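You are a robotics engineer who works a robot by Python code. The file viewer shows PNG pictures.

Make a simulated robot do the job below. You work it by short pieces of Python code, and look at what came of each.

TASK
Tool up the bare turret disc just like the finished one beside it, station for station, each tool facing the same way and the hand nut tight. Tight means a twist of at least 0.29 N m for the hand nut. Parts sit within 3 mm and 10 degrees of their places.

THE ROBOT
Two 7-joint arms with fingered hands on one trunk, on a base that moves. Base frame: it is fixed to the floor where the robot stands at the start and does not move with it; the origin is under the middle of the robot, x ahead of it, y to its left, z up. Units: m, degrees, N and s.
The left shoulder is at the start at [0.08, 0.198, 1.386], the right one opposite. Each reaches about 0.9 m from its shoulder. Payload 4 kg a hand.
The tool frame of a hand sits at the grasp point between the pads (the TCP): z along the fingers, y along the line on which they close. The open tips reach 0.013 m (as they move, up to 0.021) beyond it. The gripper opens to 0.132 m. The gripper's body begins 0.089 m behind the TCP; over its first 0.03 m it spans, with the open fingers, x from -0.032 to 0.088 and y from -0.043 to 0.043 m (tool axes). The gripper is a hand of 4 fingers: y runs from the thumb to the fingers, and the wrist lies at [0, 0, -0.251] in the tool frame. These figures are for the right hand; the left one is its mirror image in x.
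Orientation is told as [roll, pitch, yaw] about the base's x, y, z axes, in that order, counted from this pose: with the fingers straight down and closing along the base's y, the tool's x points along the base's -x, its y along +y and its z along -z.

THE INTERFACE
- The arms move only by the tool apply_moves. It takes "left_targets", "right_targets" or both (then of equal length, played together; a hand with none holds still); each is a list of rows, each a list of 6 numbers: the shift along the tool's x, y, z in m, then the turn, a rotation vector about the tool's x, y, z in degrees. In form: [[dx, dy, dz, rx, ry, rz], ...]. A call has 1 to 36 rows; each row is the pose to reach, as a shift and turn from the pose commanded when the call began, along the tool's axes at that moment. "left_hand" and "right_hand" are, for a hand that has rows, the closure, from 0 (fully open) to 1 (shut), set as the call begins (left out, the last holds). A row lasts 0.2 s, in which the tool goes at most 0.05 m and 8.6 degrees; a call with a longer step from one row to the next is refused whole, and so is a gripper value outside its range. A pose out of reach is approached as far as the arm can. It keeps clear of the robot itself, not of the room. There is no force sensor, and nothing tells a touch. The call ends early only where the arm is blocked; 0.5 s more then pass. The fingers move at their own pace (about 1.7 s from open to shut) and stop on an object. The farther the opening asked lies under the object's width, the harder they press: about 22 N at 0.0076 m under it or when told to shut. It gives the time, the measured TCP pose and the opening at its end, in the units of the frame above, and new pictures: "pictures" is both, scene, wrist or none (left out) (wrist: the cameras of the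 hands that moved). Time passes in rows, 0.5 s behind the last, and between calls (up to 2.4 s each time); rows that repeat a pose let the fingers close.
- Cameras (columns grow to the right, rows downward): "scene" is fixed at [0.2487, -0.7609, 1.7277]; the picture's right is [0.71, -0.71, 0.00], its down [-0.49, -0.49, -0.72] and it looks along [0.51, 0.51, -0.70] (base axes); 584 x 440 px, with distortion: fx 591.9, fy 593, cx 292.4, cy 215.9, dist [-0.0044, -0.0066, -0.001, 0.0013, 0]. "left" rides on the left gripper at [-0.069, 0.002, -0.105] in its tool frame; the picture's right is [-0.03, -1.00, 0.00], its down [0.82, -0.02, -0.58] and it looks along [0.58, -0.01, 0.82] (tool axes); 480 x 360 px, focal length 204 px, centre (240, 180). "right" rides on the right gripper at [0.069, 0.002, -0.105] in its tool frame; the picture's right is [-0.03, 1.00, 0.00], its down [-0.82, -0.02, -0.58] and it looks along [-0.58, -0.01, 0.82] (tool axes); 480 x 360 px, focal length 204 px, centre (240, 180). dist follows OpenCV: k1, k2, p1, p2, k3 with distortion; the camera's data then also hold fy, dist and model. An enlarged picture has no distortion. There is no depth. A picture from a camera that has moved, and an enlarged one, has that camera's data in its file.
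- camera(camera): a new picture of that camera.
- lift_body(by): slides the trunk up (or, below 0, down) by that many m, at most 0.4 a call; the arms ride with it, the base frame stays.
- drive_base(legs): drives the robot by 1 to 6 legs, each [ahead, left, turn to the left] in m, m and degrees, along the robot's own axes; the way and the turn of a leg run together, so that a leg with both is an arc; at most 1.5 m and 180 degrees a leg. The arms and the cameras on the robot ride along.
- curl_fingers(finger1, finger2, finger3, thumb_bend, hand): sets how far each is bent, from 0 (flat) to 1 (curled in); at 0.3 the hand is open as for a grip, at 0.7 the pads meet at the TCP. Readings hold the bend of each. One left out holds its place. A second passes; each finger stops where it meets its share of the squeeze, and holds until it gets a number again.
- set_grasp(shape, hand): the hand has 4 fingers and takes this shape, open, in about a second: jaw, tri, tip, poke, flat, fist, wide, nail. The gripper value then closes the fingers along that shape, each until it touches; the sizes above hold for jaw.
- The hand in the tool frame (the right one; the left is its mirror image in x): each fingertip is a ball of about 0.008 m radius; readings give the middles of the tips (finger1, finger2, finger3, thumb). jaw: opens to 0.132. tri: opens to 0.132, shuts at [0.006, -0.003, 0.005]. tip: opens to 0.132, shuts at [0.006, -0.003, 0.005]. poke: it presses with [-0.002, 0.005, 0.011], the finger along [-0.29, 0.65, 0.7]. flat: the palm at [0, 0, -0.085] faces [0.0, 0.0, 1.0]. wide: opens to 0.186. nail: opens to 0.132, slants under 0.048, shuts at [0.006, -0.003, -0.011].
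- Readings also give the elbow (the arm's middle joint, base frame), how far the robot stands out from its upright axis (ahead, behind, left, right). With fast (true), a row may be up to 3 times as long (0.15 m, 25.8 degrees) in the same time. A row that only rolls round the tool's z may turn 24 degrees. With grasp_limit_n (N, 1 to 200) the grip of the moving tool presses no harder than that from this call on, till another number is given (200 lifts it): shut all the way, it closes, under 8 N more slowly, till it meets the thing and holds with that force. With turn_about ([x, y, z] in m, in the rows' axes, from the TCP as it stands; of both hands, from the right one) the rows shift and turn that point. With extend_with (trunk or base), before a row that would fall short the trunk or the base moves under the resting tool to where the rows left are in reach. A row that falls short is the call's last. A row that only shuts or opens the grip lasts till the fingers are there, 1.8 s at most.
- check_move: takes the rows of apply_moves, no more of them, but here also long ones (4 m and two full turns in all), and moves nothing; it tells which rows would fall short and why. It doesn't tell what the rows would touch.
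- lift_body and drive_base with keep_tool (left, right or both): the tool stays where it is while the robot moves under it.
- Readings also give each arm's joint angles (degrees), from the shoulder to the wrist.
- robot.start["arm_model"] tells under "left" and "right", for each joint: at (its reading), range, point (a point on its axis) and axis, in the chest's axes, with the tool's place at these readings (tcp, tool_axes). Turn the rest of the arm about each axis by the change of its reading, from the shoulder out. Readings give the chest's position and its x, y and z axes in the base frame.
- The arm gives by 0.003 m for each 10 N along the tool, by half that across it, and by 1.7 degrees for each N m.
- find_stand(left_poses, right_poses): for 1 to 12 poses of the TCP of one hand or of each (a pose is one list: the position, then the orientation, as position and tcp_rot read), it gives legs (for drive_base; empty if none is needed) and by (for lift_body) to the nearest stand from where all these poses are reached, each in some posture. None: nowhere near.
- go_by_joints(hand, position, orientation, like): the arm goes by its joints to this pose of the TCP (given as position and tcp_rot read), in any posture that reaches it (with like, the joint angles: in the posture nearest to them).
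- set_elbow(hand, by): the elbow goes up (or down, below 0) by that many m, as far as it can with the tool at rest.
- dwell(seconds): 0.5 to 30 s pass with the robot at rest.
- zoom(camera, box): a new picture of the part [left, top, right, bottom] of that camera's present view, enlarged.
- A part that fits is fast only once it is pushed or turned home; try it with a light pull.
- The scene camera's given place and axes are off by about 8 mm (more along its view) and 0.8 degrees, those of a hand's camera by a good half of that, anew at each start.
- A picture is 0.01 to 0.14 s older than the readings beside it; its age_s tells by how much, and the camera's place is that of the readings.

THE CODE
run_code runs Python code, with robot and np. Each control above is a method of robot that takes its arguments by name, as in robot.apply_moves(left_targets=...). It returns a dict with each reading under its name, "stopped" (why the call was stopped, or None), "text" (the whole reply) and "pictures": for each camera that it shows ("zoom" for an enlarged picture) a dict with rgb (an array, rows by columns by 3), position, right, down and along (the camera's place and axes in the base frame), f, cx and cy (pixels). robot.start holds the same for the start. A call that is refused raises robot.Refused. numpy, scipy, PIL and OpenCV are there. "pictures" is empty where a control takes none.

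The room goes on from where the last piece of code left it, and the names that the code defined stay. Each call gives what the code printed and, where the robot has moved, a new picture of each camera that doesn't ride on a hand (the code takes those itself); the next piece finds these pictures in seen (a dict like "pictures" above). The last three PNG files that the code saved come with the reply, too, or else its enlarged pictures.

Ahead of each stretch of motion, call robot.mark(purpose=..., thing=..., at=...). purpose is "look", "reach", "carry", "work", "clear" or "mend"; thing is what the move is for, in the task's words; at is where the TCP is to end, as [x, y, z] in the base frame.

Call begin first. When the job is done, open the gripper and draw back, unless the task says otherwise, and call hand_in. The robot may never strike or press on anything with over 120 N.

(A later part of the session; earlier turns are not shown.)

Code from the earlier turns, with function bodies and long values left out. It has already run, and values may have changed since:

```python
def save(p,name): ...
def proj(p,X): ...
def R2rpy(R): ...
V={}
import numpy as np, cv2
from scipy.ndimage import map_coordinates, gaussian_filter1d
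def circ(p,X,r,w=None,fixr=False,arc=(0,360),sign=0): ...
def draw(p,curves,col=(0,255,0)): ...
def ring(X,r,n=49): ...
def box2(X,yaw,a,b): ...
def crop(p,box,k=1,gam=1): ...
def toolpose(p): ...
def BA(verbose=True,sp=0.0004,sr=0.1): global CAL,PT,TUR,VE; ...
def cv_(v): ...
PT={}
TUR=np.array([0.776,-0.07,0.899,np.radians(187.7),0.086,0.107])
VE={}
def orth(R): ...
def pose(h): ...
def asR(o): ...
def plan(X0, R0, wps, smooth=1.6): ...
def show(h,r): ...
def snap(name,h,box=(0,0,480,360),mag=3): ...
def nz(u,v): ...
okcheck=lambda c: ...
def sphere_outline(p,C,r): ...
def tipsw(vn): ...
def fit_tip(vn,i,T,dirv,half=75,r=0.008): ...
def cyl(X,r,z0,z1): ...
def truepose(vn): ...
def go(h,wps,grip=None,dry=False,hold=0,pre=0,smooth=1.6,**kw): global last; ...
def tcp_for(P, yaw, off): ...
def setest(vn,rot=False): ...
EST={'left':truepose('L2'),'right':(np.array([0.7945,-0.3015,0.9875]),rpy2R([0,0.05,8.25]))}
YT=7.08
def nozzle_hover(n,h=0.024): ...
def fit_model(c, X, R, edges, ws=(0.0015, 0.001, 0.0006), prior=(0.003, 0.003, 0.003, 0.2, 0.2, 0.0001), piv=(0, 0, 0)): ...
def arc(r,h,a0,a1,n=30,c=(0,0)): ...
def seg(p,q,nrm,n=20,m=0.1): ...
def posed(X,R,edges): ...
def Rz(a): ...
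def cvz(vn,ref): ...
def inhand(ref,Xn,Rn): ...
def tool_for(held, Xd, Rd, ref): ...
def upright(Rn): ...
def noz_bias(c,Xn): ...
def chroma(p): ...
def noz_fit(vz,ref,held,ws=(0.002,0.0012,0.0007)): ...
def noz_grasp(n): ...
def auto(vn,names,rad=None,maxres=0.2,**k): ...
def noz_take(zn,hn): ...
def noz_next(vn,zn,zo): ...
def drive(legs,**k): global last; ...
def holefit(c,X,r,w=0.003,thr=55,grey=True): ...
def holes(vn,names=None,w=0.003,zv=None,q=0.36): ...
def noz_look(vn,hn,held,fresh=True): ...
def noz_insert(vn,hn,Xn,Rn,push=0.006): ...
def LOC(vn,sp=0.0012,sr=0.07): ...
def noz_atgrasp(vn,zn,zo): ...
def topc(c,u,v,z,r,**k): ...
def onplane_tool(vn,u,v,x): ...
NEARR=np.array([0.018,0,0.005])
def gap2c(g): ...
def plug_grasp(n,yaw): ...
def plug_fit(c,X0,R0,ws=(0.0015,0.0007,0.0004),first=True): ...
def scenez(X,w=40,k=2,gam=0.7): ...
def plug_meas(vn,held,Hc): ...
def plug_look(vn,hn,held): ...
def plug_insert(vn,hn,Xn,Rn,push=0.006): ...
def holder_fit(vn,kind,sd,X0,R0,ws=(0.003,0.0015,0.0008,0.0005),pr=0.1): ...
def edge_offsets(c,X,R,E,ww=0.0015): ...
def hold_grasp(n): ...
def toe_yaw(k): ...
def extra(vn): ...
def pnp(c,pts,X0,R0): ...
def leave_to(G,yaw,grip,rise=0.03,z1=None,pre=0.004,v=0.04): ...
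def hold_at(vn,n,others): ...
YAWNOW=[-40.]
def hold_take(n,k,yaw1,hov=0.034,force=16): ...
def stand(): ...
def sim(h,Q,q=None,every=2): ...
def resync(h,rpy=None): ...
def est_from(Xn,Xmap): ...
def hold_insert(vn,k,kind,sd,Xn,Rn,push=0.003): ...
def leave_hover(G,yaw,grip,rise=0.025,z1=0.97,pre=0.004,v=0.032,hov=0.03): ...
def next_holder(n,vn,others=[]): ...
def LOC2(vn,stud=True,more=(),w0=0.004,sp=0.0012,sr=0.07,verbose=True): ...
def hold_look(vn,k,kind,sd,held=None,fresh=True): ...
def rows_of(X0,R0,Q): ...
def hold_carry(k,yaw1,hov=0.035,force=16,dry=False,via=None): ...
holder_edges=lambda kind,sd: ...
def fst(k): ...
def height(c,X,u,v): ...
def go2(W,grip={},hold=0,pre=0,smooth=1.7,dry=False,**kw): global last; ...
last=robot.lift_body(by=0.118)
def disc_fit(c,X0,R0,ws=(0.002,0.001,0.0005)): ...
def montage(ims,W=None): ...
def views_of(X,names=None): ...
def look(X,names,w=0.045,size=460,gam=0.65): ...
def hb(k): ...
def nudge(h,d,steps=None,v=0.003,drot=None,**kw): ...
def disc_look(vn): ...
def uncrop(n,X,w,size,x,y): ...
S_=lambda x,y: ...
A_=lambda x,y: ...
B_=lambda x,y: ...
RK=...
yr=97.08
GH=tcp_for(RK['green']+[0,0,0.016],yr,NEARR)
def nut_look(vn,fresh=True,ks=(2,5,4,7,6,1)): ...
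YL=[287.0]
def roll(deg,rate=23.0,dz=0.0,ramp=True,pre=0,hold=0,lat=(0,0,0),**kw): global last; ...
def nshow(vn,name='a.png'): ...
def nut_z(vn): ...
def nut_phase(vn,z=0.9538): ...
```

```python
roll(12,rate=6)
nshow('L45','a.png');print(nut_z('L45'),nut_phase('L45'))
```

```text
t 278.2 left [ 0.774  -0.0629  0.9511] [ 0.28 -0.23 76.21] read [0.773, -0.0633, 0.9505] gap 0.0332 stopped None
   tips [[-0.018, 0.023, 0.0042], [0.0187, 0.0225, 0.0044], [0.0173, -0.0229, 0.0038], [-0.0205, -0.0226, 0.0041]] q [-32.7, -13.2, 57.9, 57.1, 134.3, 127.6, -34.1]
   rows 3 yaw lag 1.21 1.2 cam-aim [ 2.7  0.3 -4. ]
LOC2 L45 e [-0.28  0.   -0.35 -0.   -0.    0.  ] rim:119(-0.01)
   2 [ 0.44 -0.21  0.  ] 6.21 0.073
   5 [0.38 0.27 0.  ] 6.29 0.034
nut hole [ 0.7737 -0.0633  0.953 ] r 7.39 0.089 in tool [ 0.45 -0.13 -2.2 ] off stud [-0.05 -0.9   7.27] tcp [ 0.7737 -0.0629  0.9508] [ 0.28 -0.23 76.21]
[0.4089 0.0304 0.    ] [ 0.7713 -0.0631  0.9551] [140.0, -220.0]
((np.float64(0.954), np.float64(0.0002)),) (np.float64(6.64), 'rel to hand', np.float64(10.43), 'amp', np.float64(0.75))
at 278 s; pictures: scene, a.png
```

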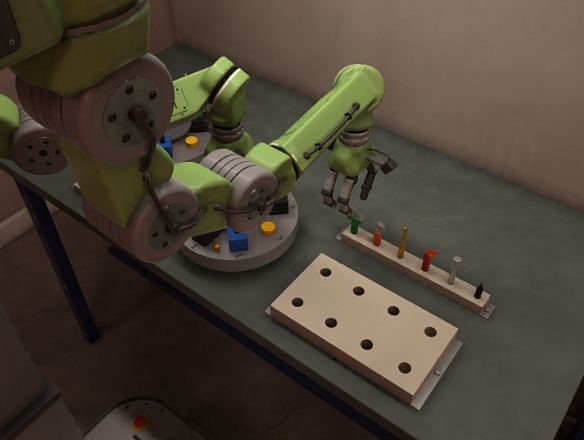

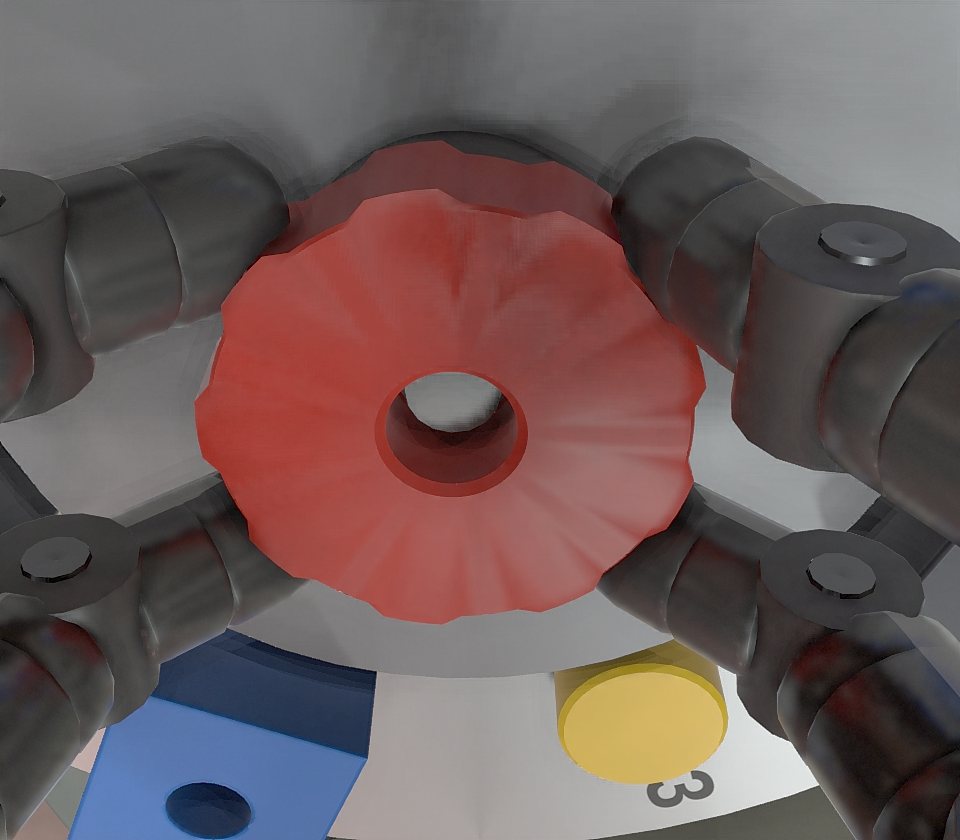

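```python
snap('R33','right',(0,0,480,330),3);snap('R33z','right',(190,0,290,170),6)
LOC2('R33',stud=False)
c=cvz('R33z','R33');X,R=truepose('R33');print(X,R2rpy(R),EST['right'][0],toolpose(V['R33'])[0])
cur=[box2(RK['green']+[0,0,0.040],YT,0.006,0.018),box2(RK['orange']+[0,0,0.032],YT,0.006,0.006),box2(RK['green'],YT,0.017,0.0165)]
save(draw(crop(c,[0,0,600,1020],1.2,0.7),cur),'a.png')
save(draw(crop(cv_('R33'),[0,0,1440,990],1,0.7),[ring(np.r_[TUR[:3]],0.130,200),ring(PT['B5'],0.00633),ring(PT['B6'],0.00633),ring(PT['B2'],0.00633),box2(PT['K4'],toe_yaw(4),0.00635,0.00635)]),'b.png')
```

```text
LOC2 R33 e [-0.69  0.4   0.43  0.02 -0.01  0.  ] rim:159(0.00)
[ 0.9265 -0.2355  0.9497] [-0.0394 -0.154  97.1089] [ 0.9263 -0.2371  0.949 ] [ 0.9272 -0.2359  0.9493]
at 278 s; pictures: a.png, b.png
```

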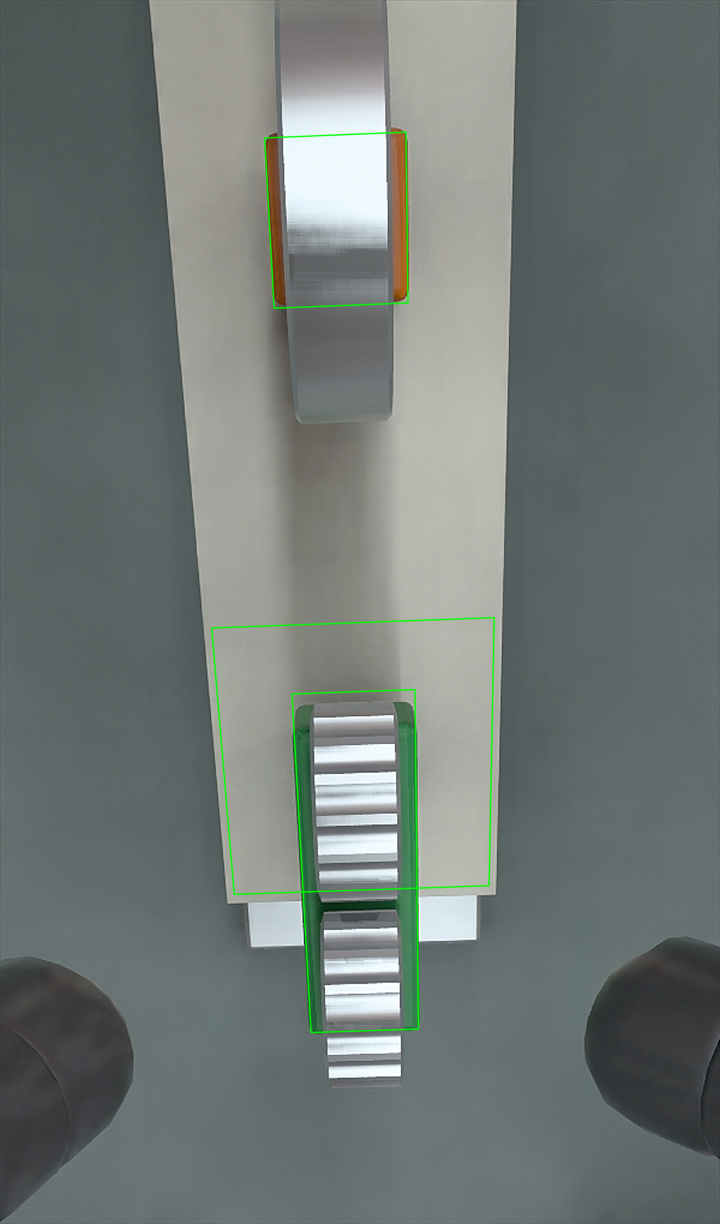

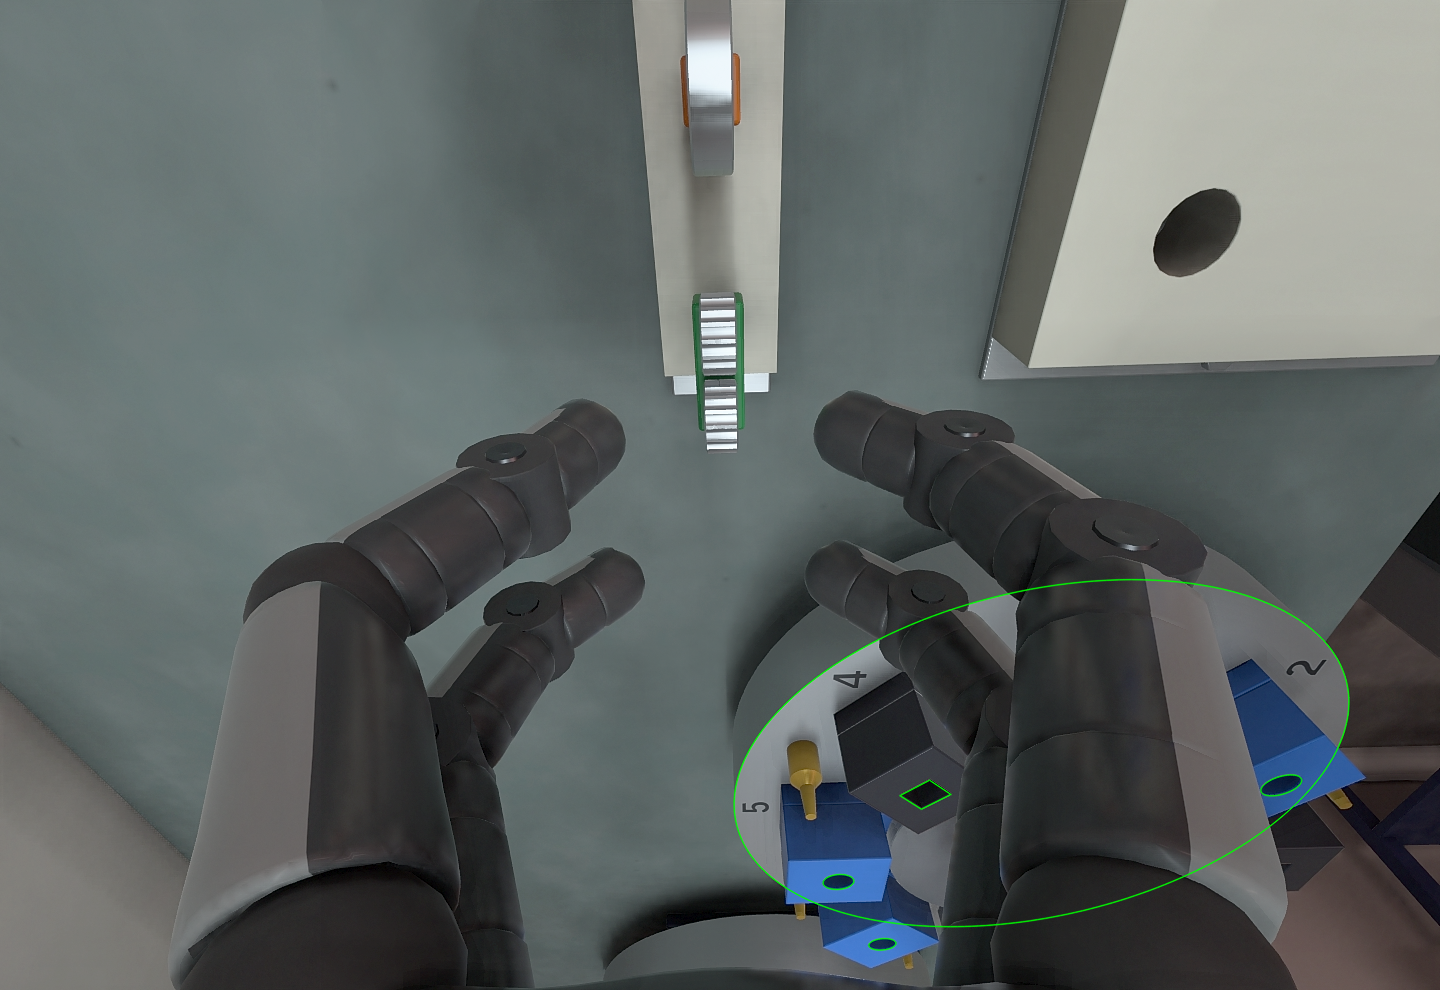

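```python
L0=EST['left'][0].copy();y0=YL[0]
LR=np.array([0.76,0.22,1.055])
WL=[(L0+[0,0,0.004],y0,0.002),(L0+[0,0,0.045],y0,0.02),(L0+[0,0.04,0.085],y0+3,0.03),(LR-[0,0.03,0],90,0.034),(LR,92,0.02)]
Rg=EST['right'][0]+(GH-truepose('R33')[0])-[0,0,0.0005]
WR=[(Rg+[0,0,0.02],yr,0.012),(Rg,yr,0.007)]
Qs=go2({'left':WL,'right':WR},dry=True);sim('left',Qs['left'],every=3)
robot.mark(purpose='reach',thing='green knurling tool (the left hand lets go of the hand nut and draws back)',at=list(map(float,GH)))
go2({'left':WL,'right':WR},grip={'left':gap2c(0.085),'right':gap2c(0.032)})
snap('R34','right',(0,0,480,330),3);snap('R34z','right',(190,60,290,200),6)
snap('L46','left',(0,0,480,360),3)
save(crop(V['R34'],[0,0,1440,990],1,0.7),'a.png');save(crop(V['L46'],[0,0,1440,1080],1,0.7),'b.png')
```

```text
16 rows every row is in reach
left fingertips at the last pose, as now bent (base frame): [[0.738, 0.237, 1.048], [0.74, 0.201, 1.048], [0.785, 0.203, 1.048], [0.783, 0.241, 1.048]]
right fingertips at the last pose, as now bent (base frame): [[0.902, -0.259, 0.88], [0.898, -0.223, 0.88], [0.951, -0.216, 0.88], [0.956, -0.253, 0.88]]
   0 [ 0.771 -0.063  0.956] [-33. -14.  59.  57. 134. 128. -36.] 0.0 j3pt [ 0.044  0.22  -0.163]
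   3 [ 0.771 -0.063  0.98 ] [-33. -15.  63.  57. 131. 133. -39.] 0.0 j3pt [ 0.042  0.222 -0.162]
   6 [ 0.771 -0.021  1.036] [-27. -22.  78.  55. 123. 144. -49.] 0.0 j3pt [ 0.022  0.227 -0.156]
   9 [0.766 0.073 1.047] [-14. -31.  85.  58. 122. 146. -59.] 0.0 j3pt [-0.006  0.218 -0.144]
   12 [0.761 0.171 1.054] [  2. -33.  89.  56. 122. 145. -68.] 0.0 j3pt [-0.013  0.195 -0.141]
   15 [0.76  0.22  1.055] [  9. -30.  89.  53. 123. 145. -72.] 0.0 j3pt [-0.005  0.185 -0.145]
t 282.5 left [0.7626 0.2212 1.0529] [-0.05  0.14 91.94] read [0.7601, 0.22, 1.0549] gap 0.0823 stopped None
   tips [[-0.0184, 0.05, 0.0054], [0.0187, 0.0496, 0.0042], [0.0179, -0.0499, 0.0051], [-0.0191, -0.0499, 0.0041]] q [9.3, -29.2, 87.3, 54.0, 121.5, 146.2, -73.5]
   rows 16 cam-aim mm [ 2.6  1.2 -2.1] read-aim [ 0.1  0.  -0.1] chest z 1.429
t 282.5 right [ 0.9266 -0.2377  0.8834] [ 0.04 -0.15 97.09] read [0.9264, -0.2374, 0.8842] gap 0.032 stopped None
   tips [[0.0181, 0.0237, 0.0052], [-0.0183, 0.0247, 0.0048], [-0.0177, -0.023, 0.0055], [0.0194, -0.0234, 0.0048]] q [2.4, 9.6, 34.5, 47.0, 144.1, 110.8, -38.0]
   rows 16 cam-aim mm [ 0.5  1.  -2.4] read-aim [ 0.3  1.4 -1.6] chest z 1.429
at 282 s; pictures: scene, a.png, b.png
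```

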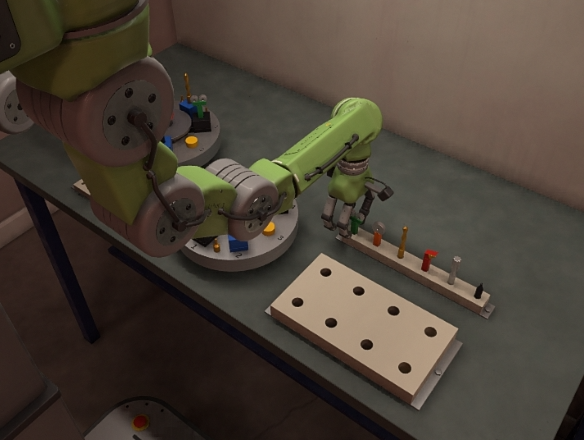

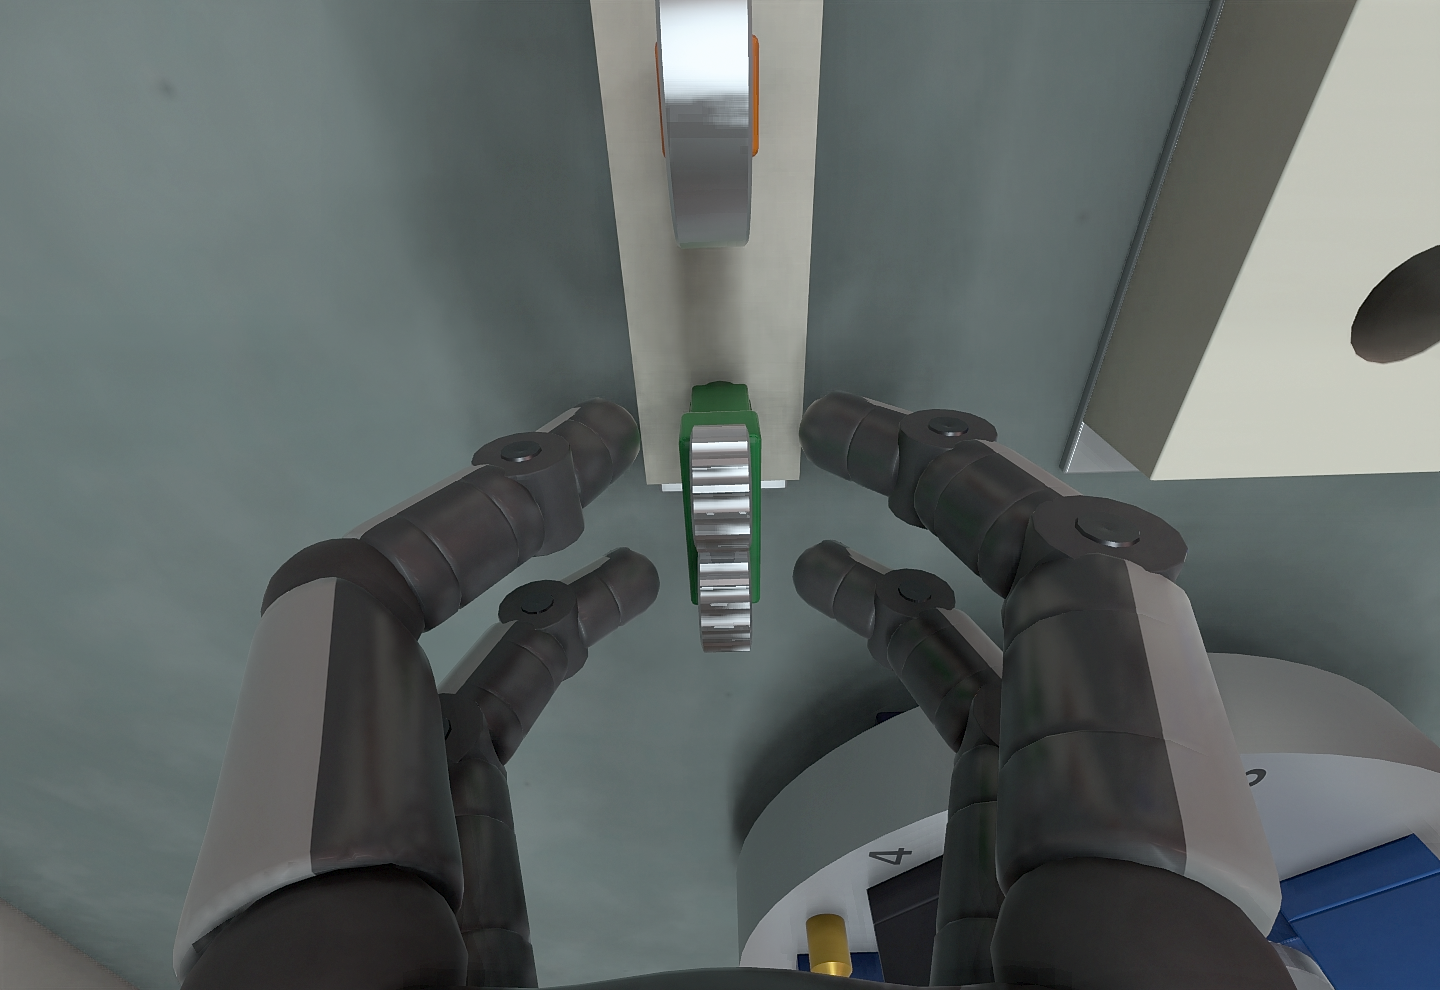

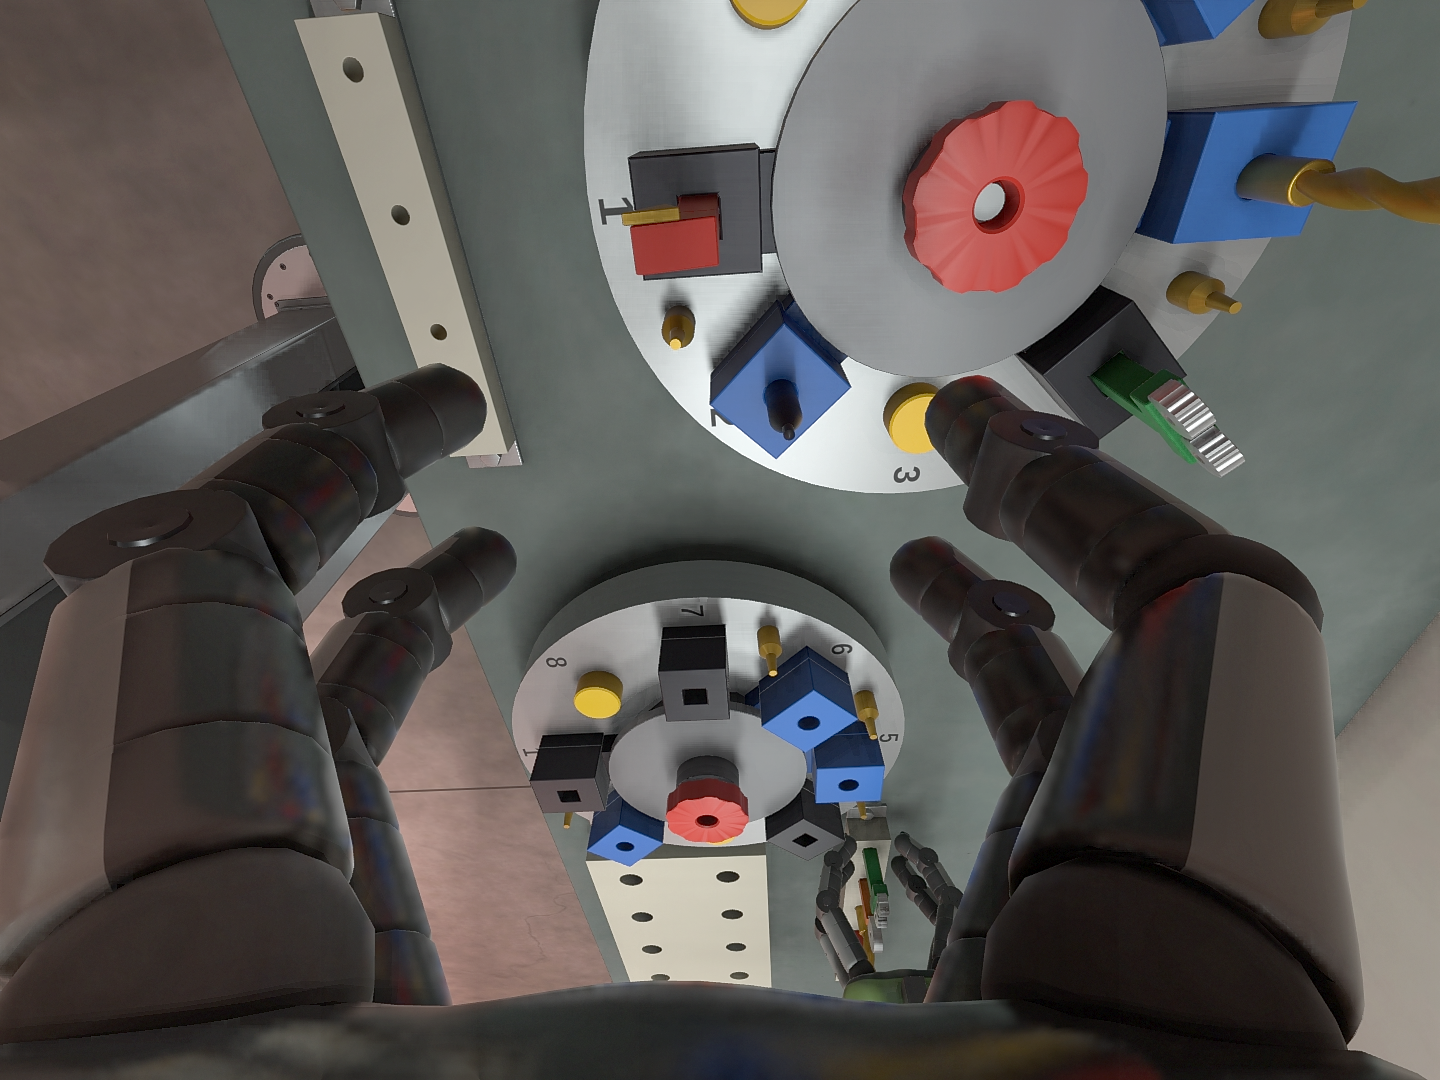

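```python
LOC2('R34',stud=False)
X,R=truepose('R34');print(X,GH,(X-GH)*1e3)
def boxe(X,R,a,b,z0,z1):
    c=np.array([[a,b],[-a,b],[-a,-b],[a,-b],[a,b]])
    o=[X+np.c_[c,np.full(5,z)]@R.T for z in (z0,z1)]
    return o+[np.array([o[0][i],o[1][i]]) for i in range(4)]
c=cvz('R34z','R34');Rg_=Rz(YT)
cur=boxe(RK['green'],Rg_,0.006,0.006,0,0.032)+boxe(RK['green'],Rg_,0.006,0.018,0.032,0.040)+[box2(RK['green'],YT,0.018,0.0175)]+[sphere_outline(c,X+R@np.array(t),0.008) for t in last['right_fingertips']]
save(draw(crop(c,[0,250,600,840],2,0.6),cur),'a.png');save(crop(c,[0,250,600,840],2,0.6),'b.png')
```

```text
LOC2 R34 e [ 0.15  0.44  0.64  0.    0.   -0.  ] rim:75(0.01)
[ 0.9267 -0.2373  0.884 ] [ 0.9263 -0.2371  0.887 ] [ 0.4231 -0.1415 -2.9831]
at 282 s; pictures: a.png, b.png
```

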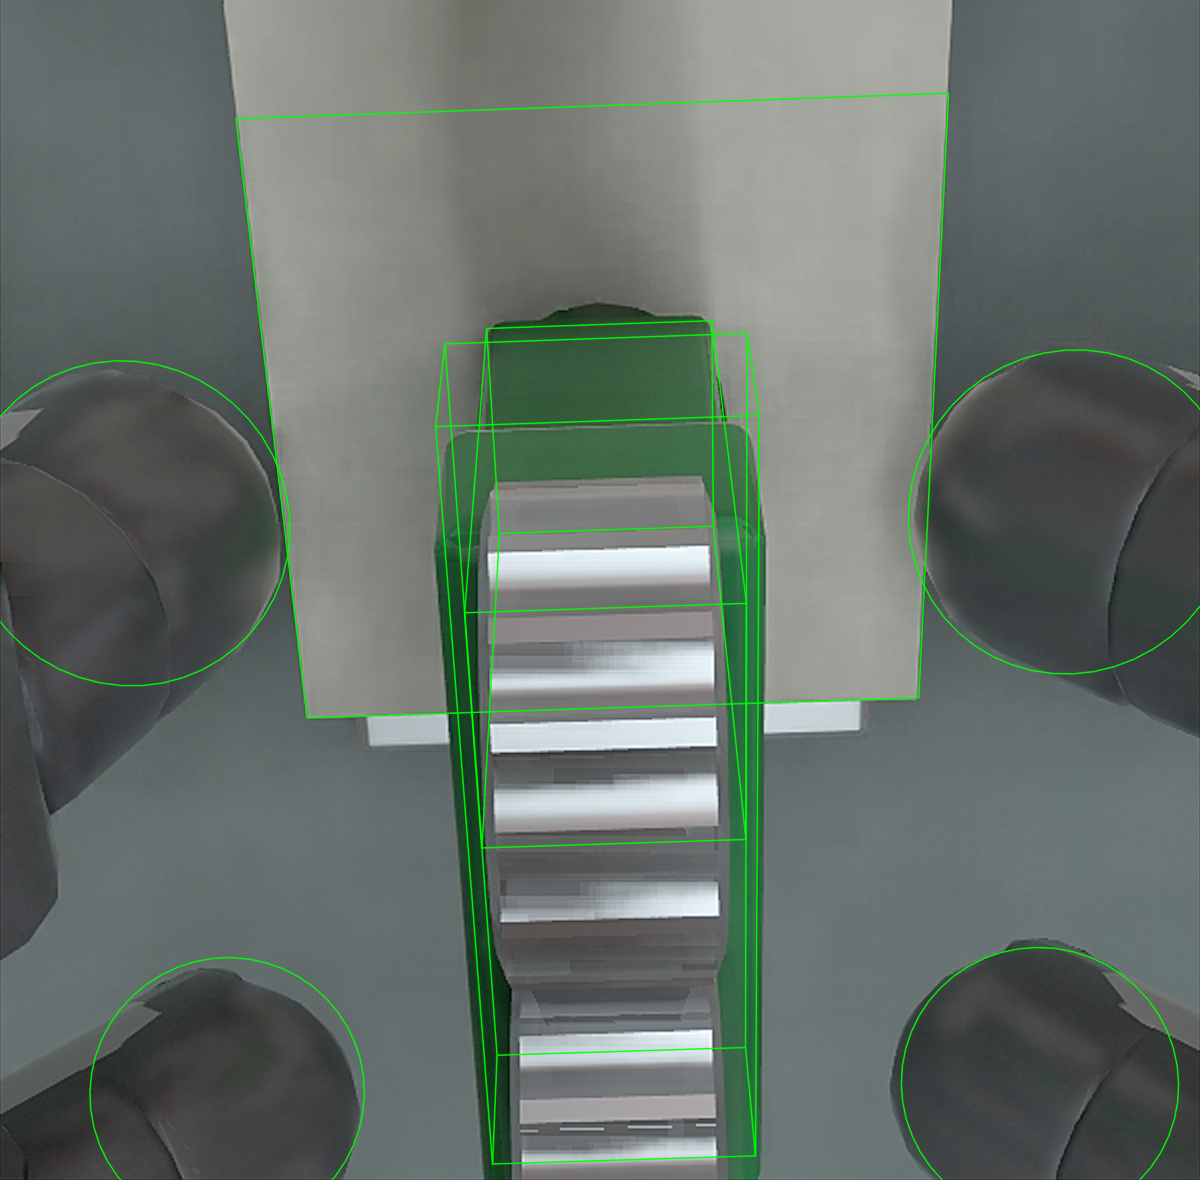

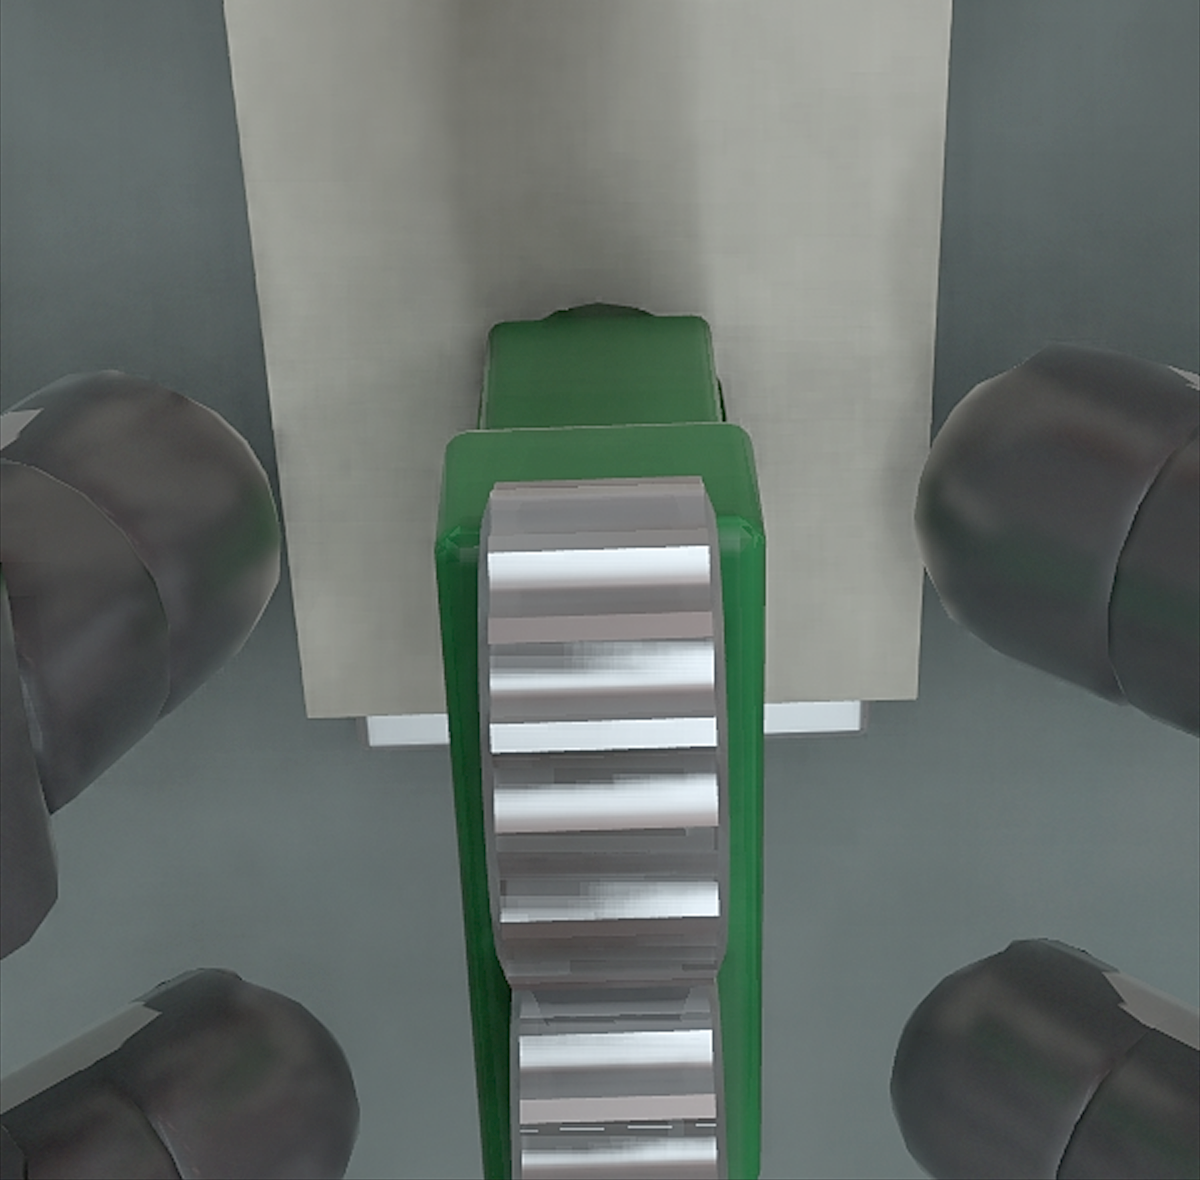

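```python
GRIPH=0.016
def tool_close(d):
    X0,R0_=EST['right'];e=R2rpy(R0_)
    go('right',[(X0+np.array(d),e,0.004)],grip=1,grasp_limit_n=7,hold=3,smooth=0.3)
def tool_carry(name,k,yaw1,gh=GRIPH,depth=0.026,force=17,via=None,dry=False,zc=None):
    G=EST['right'][0].copy();yaw0=YAWNOW[0];Pk=PT[('B%d' if k in(2,5,6) else 'K%d')%k]
    T=tcp_for(Pk+[0,0,gh+depth+0.005],yaw1,NEARR)
    if not dry: robot.mark(purpose='carry',thing='%s to station %d'%(name,k),at=list(map(float,tcp_for(Pk+[0,0,gh],yaw1,NEARR))))
    first=T if via is None else np.array(via[0]);lastv=G if via is None else np.array(via[-1])
    u=(first-G)*[1,1,0];u/=np.linalg.norm(u);w=(T-lastv)*[1,1,0];w/=np.linalg.norm(w)
    zc=zc or T[2]+0.014
    a=G+[0,0,0.034];b=G+0.012*u;b[2]=zc-0.035;b2=G+0.05*u;b2[2]=zc-0.004;c_=T-0.02*w;c_[2]=zc
    P=[b,b2]+[np.array(v) for v in (via or [])]+[c_]
    L=np.cumsum([np.linalg.norm(p-q) for p,q in zip(P,[a]+P[:-1])]);f=L/L[-1]*0.96
    W=[(a,yaw0,0.012)]+[(p,yaw0+g*(yaw1-yaw0),0.033,8.4) for p,g in zip(P,f)]+[(T+[0,0,0.005],yaw1,0.018),(T,yaw1,0.008)]
    r=go('right',W,smooth=1.6,pre=0,grip=1,grasp_limit_n=force,dry=dry)
    if not dry: YAWNOW[0]=yaw1
    return r
tool_close([-0.0003,0,0.0025])
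snap('R35','right',(0,0,480,330),3);snap('R35z','right',(190,60,290,200),6)
save(crop(V['R35z'],[0,250,600,840],1.5,0.6),'a.png')
Q=tool_carry('green knurling tool',4,142.1,dry=True);sim('right',Q,every=2)
```

```text
t 283.8 right [ 0.9271 -0.2374  0.8866] [-0.1  -0.03 97.25] read [0.9263, -0.2362, 0.8871] gap 0.0057 stopped None
   tips [[0.0181, 0.013, 0.0052], [-0.0182, 0.0092, 0.0051], [-0.0185, -0.0125, 0.0054], [0.019, -0.0132, 0.0053]] q [2.4, 9.2, 34.9, 47.2, 143.8, 111.3, -38.3]
   rows 4 cam-aim mm [ 1.4  1.3 -1.7] read-aim [ 0.5  2.6 -1.2] chest z 1.429
12 rows every row is in reach
right fingertips at the last pose, as now bent (base frame): [[0.835, -0.126, 0.979], [0.809, -0.1, 0.979], [0.822, -0.084, 0.98], [0.852, -0.106, 0.979]]
   0 [ 0.926 -0.239  0.892] [  3.   9.  36.  47. 143. 112. -39.] 0.0 j3pt [ 0.105 -0.198 -0.165]
   2 [ 0.926 -0.239  0.915] [  3.   7.  39.  48. 141. 117. -42.] 0.0 j3pt [ 0.1   -0.198 -0.166]
   4 [ 0.916 -0.226  0.963] [  1.   2.  50.  49. 135. 127. -56.] 0.0 j3pt [ 0.085 -0.197 -0.167]
   6 [ 0.886 -0.184  0.996] [ -5.  -6.  61.  51. 130. 135. -70.] 0.0 j3pt [ 0.061 -0.198 -0.167]
   8 [ 0.848 -0.132  0.999] [-13. -12.  66.  53. 129. 136. -78.] 0.0 j3pt [ 0.043 -0.205 -0.164]
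   10 [ 0.829 -0.106  0.988] [-17. -14.  65.  55. 130. 135. -78.] 0.0 j3pt [ 0.039 -0.209 -0.163]
   11 [ 0.829 -0.105  0.986] [-17. -14.  65.  55. 130. 134. -77.] 0.0 j3pt [ 0.039 -0.209 -0.163]
at 284 s; pictures: scene, a.png
```

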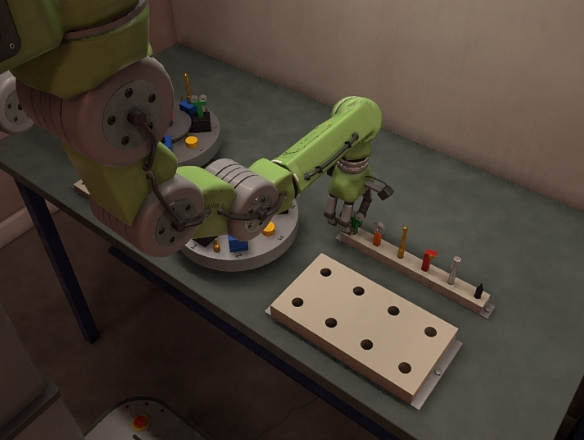

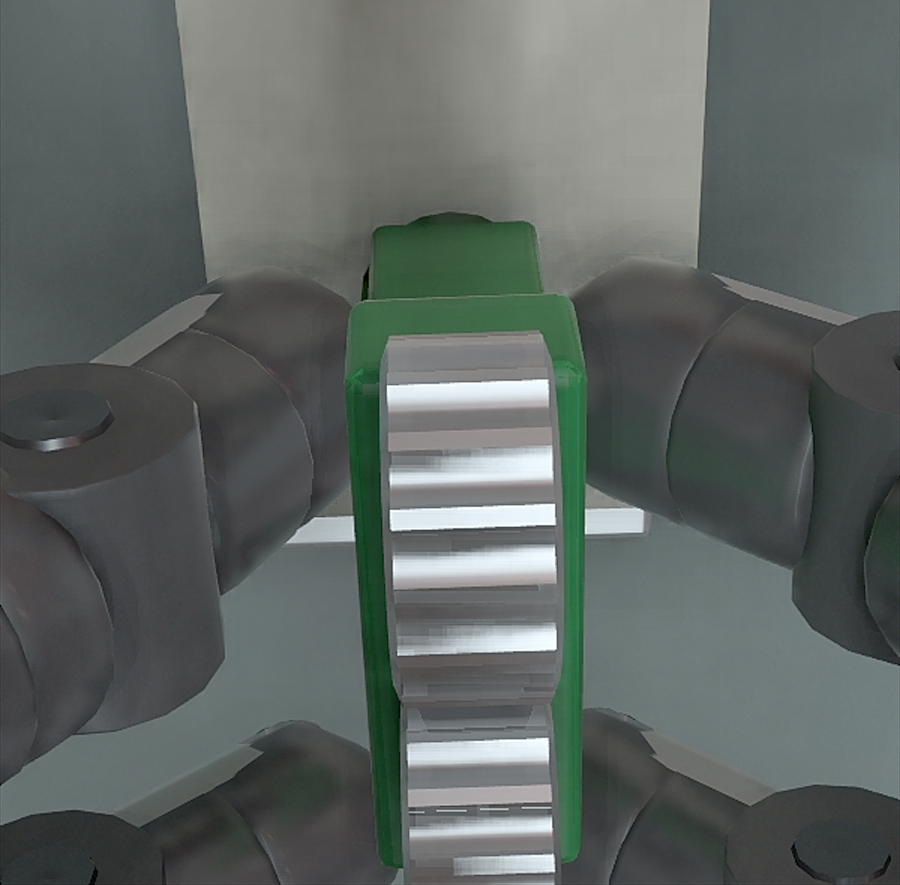

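```python
tool_carry('green knurling tool',4,142.1)
snap('R36','right',(0,0,480,330),3);snap('R36z','right',(190,60,290,200),6)
snap('L47','left',(160,170,320,310),6)
save(crop(V['R36'],[0,0,1440,990],1,0.7),'a.png');save(crop(V['R36z'],[0,100,600,700],1.8,0.6),'b.png');save(crop(V['L47'],[0,0,960,840],1.2,0.6),'c.png')
```

```text
t 286.9 right [ 0.8322 -0.1029  0.9854] [  0.26  -0.03 142.42] read [0.8291, -0.1032, 0.9857] gap 0.0058 stopped None
   tips [[0.0176, 0.0114, 0.0036], [-0.0181, 0.0039, 0.0048], [-0.0182, -0.0056, 0.0033], [0.0185, -0.0104, 0.0038]] q [-17.7, -12.9, 63.4, 55.9, 129.2, 135.4, -77.9]
   rows 12 cam-aim mm [ 3.4  2.3 -0.3] read-aim [ 0.3  2.  -0.1] chest z 1.4295
at 287 s; pictures: scene, a.png, b.png, c.png
```

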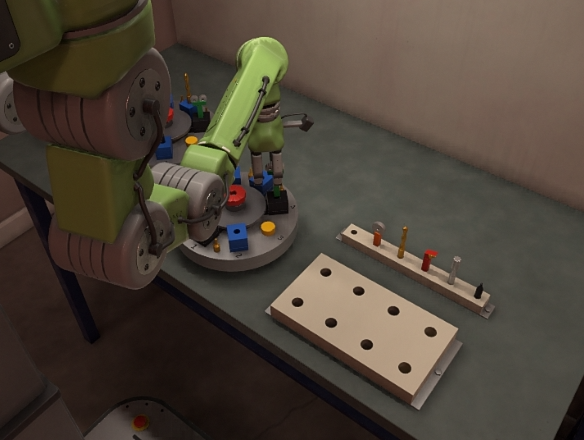

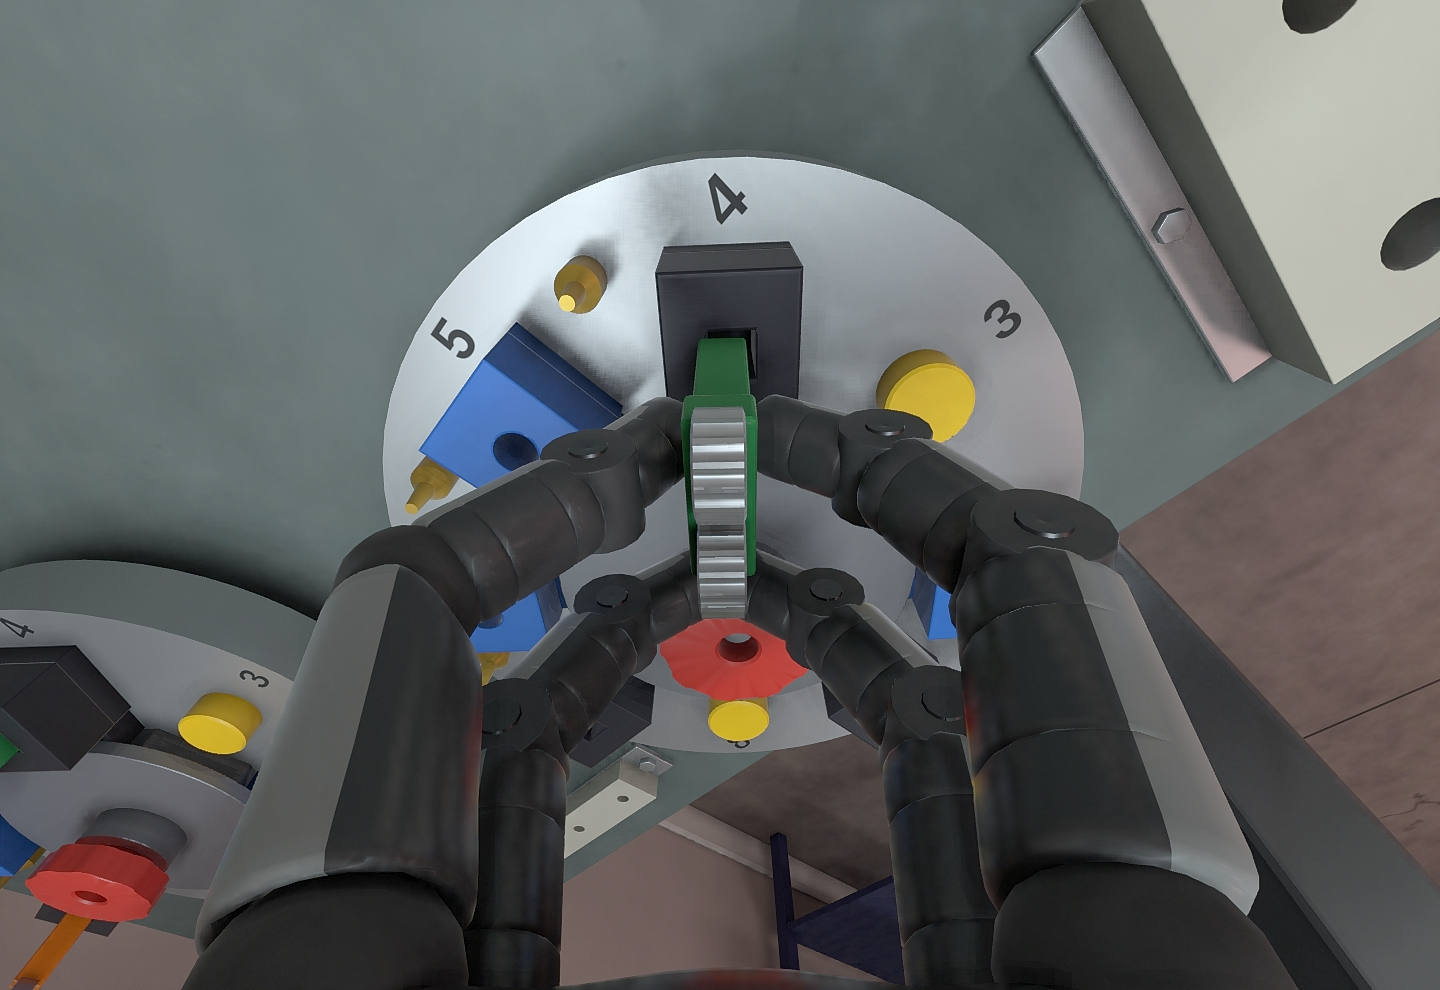

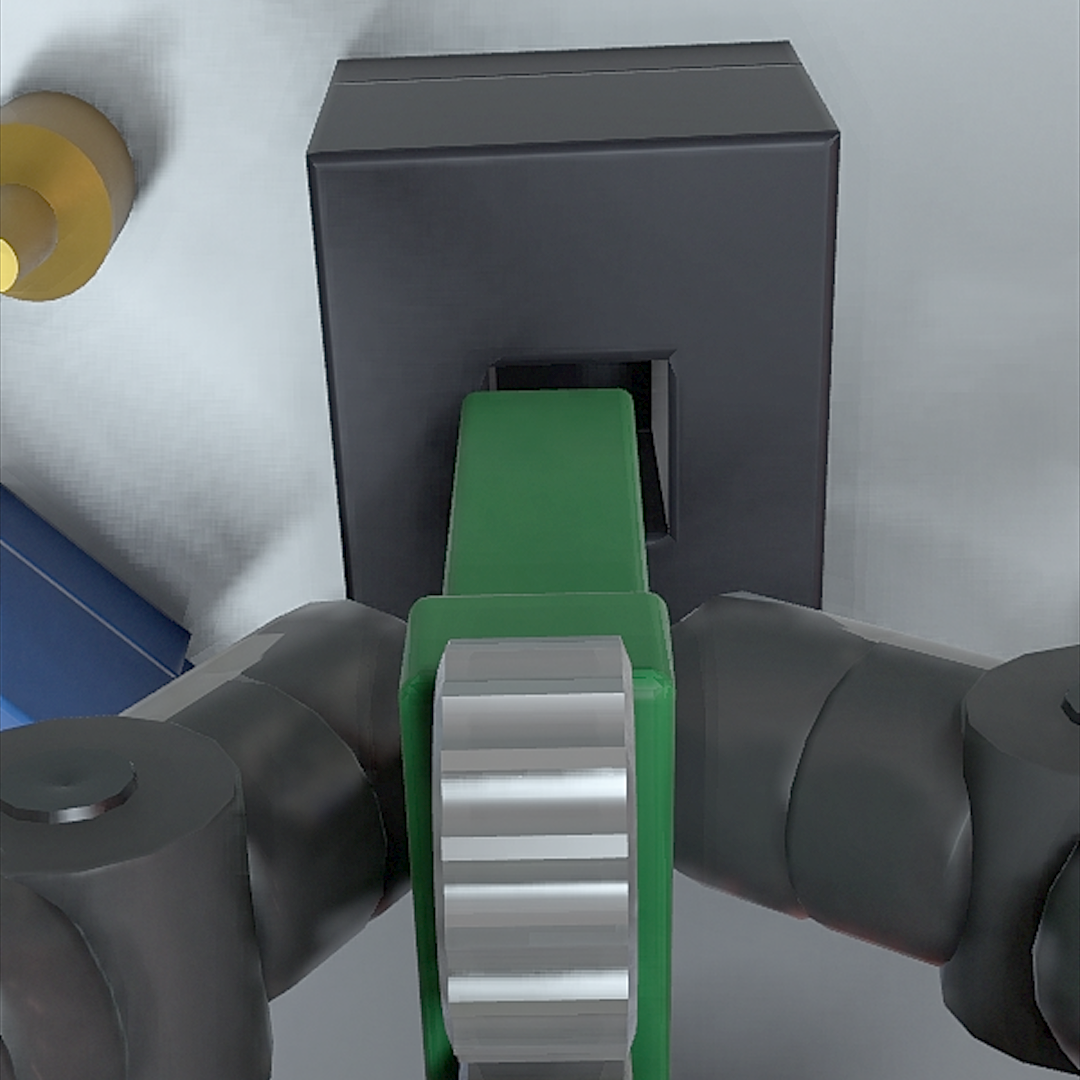

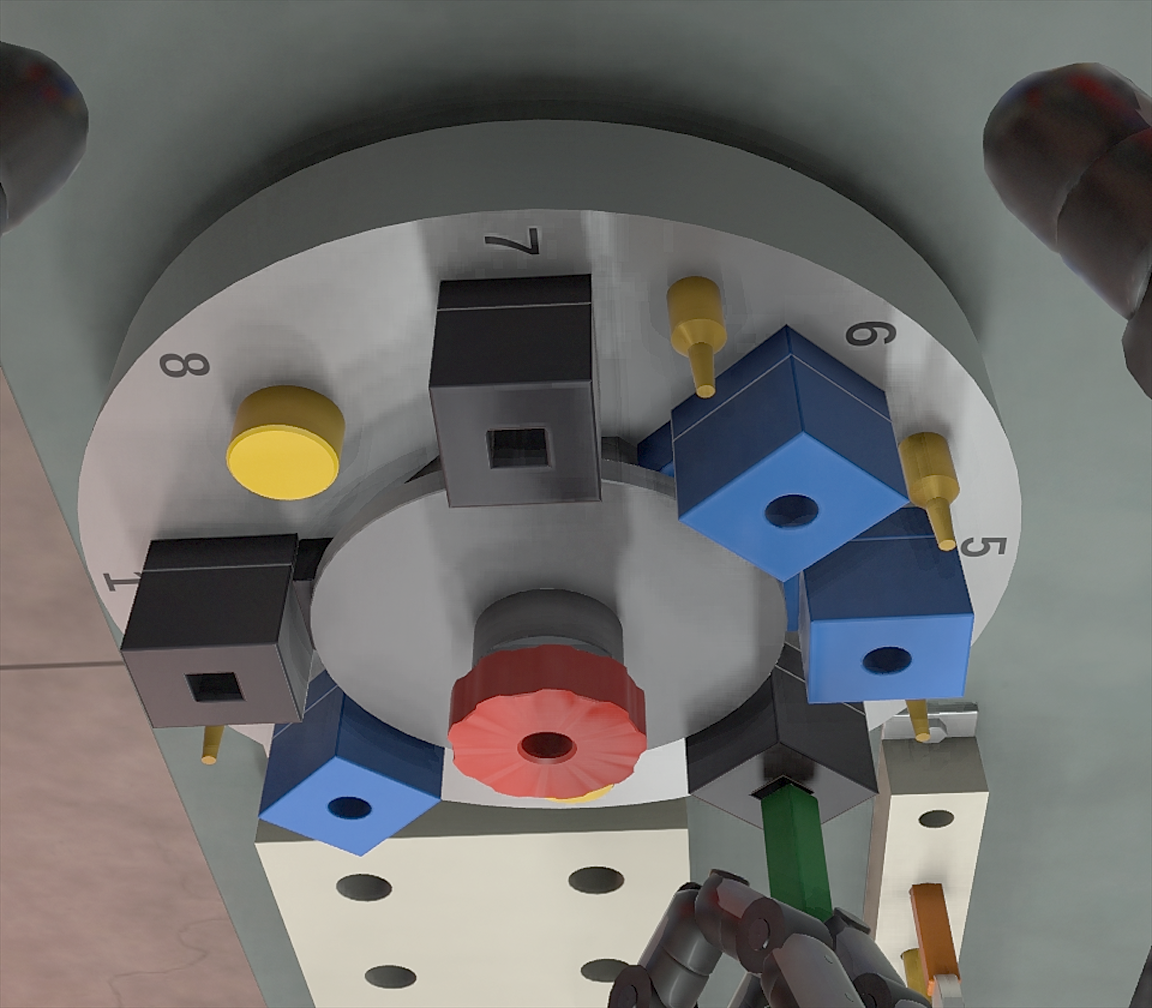

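```python
LOC2('R36',stud=False)
VE['L47']=np.zeros(6)
snap('L47f','left',(0,0,480,360),3);LOC2('L47f',stud=False)
X,R=truepose('R36');print(X,R2rpy(R))
P=X+R@NEARR
sz=scenez(P-[0,0,0.005],w=40,k=2)
Xv=P-[0,0,0.016]
save(draw(sz,boxe(Xv,Rz(142.1),0.006,0.006,-0.024,0.032)+[box2(PT['K4'],142.1,0.00635,0.00635)]),'a.png');save(sz,'b.png')
cl=cvz('L47','L47f');save(draw(crop(cl,[500,540,800,840],3,0.6),boxe(Xv,Rz(142.1),0.006,0.006,-0.024,0.032)+[box2(PT['K4'],142.1,0.00635,0.00635)],(255,0,0)),'c.png')
```

```text
LOC2 R36 e [-1.61  1.25 -0.35  0.   -0.06 -0.  ] rim:209(0.00)
LOC2 L47f e [ 0.17 -1.62  0.33  0.02  0.05  0.  ] rim:205(-0.03)
[ 0.8306 -0.1016  0.9851] [  0.2196   0.0113 142.419 ]
at 287 s; pictures: a.png, b.png, c.png
```

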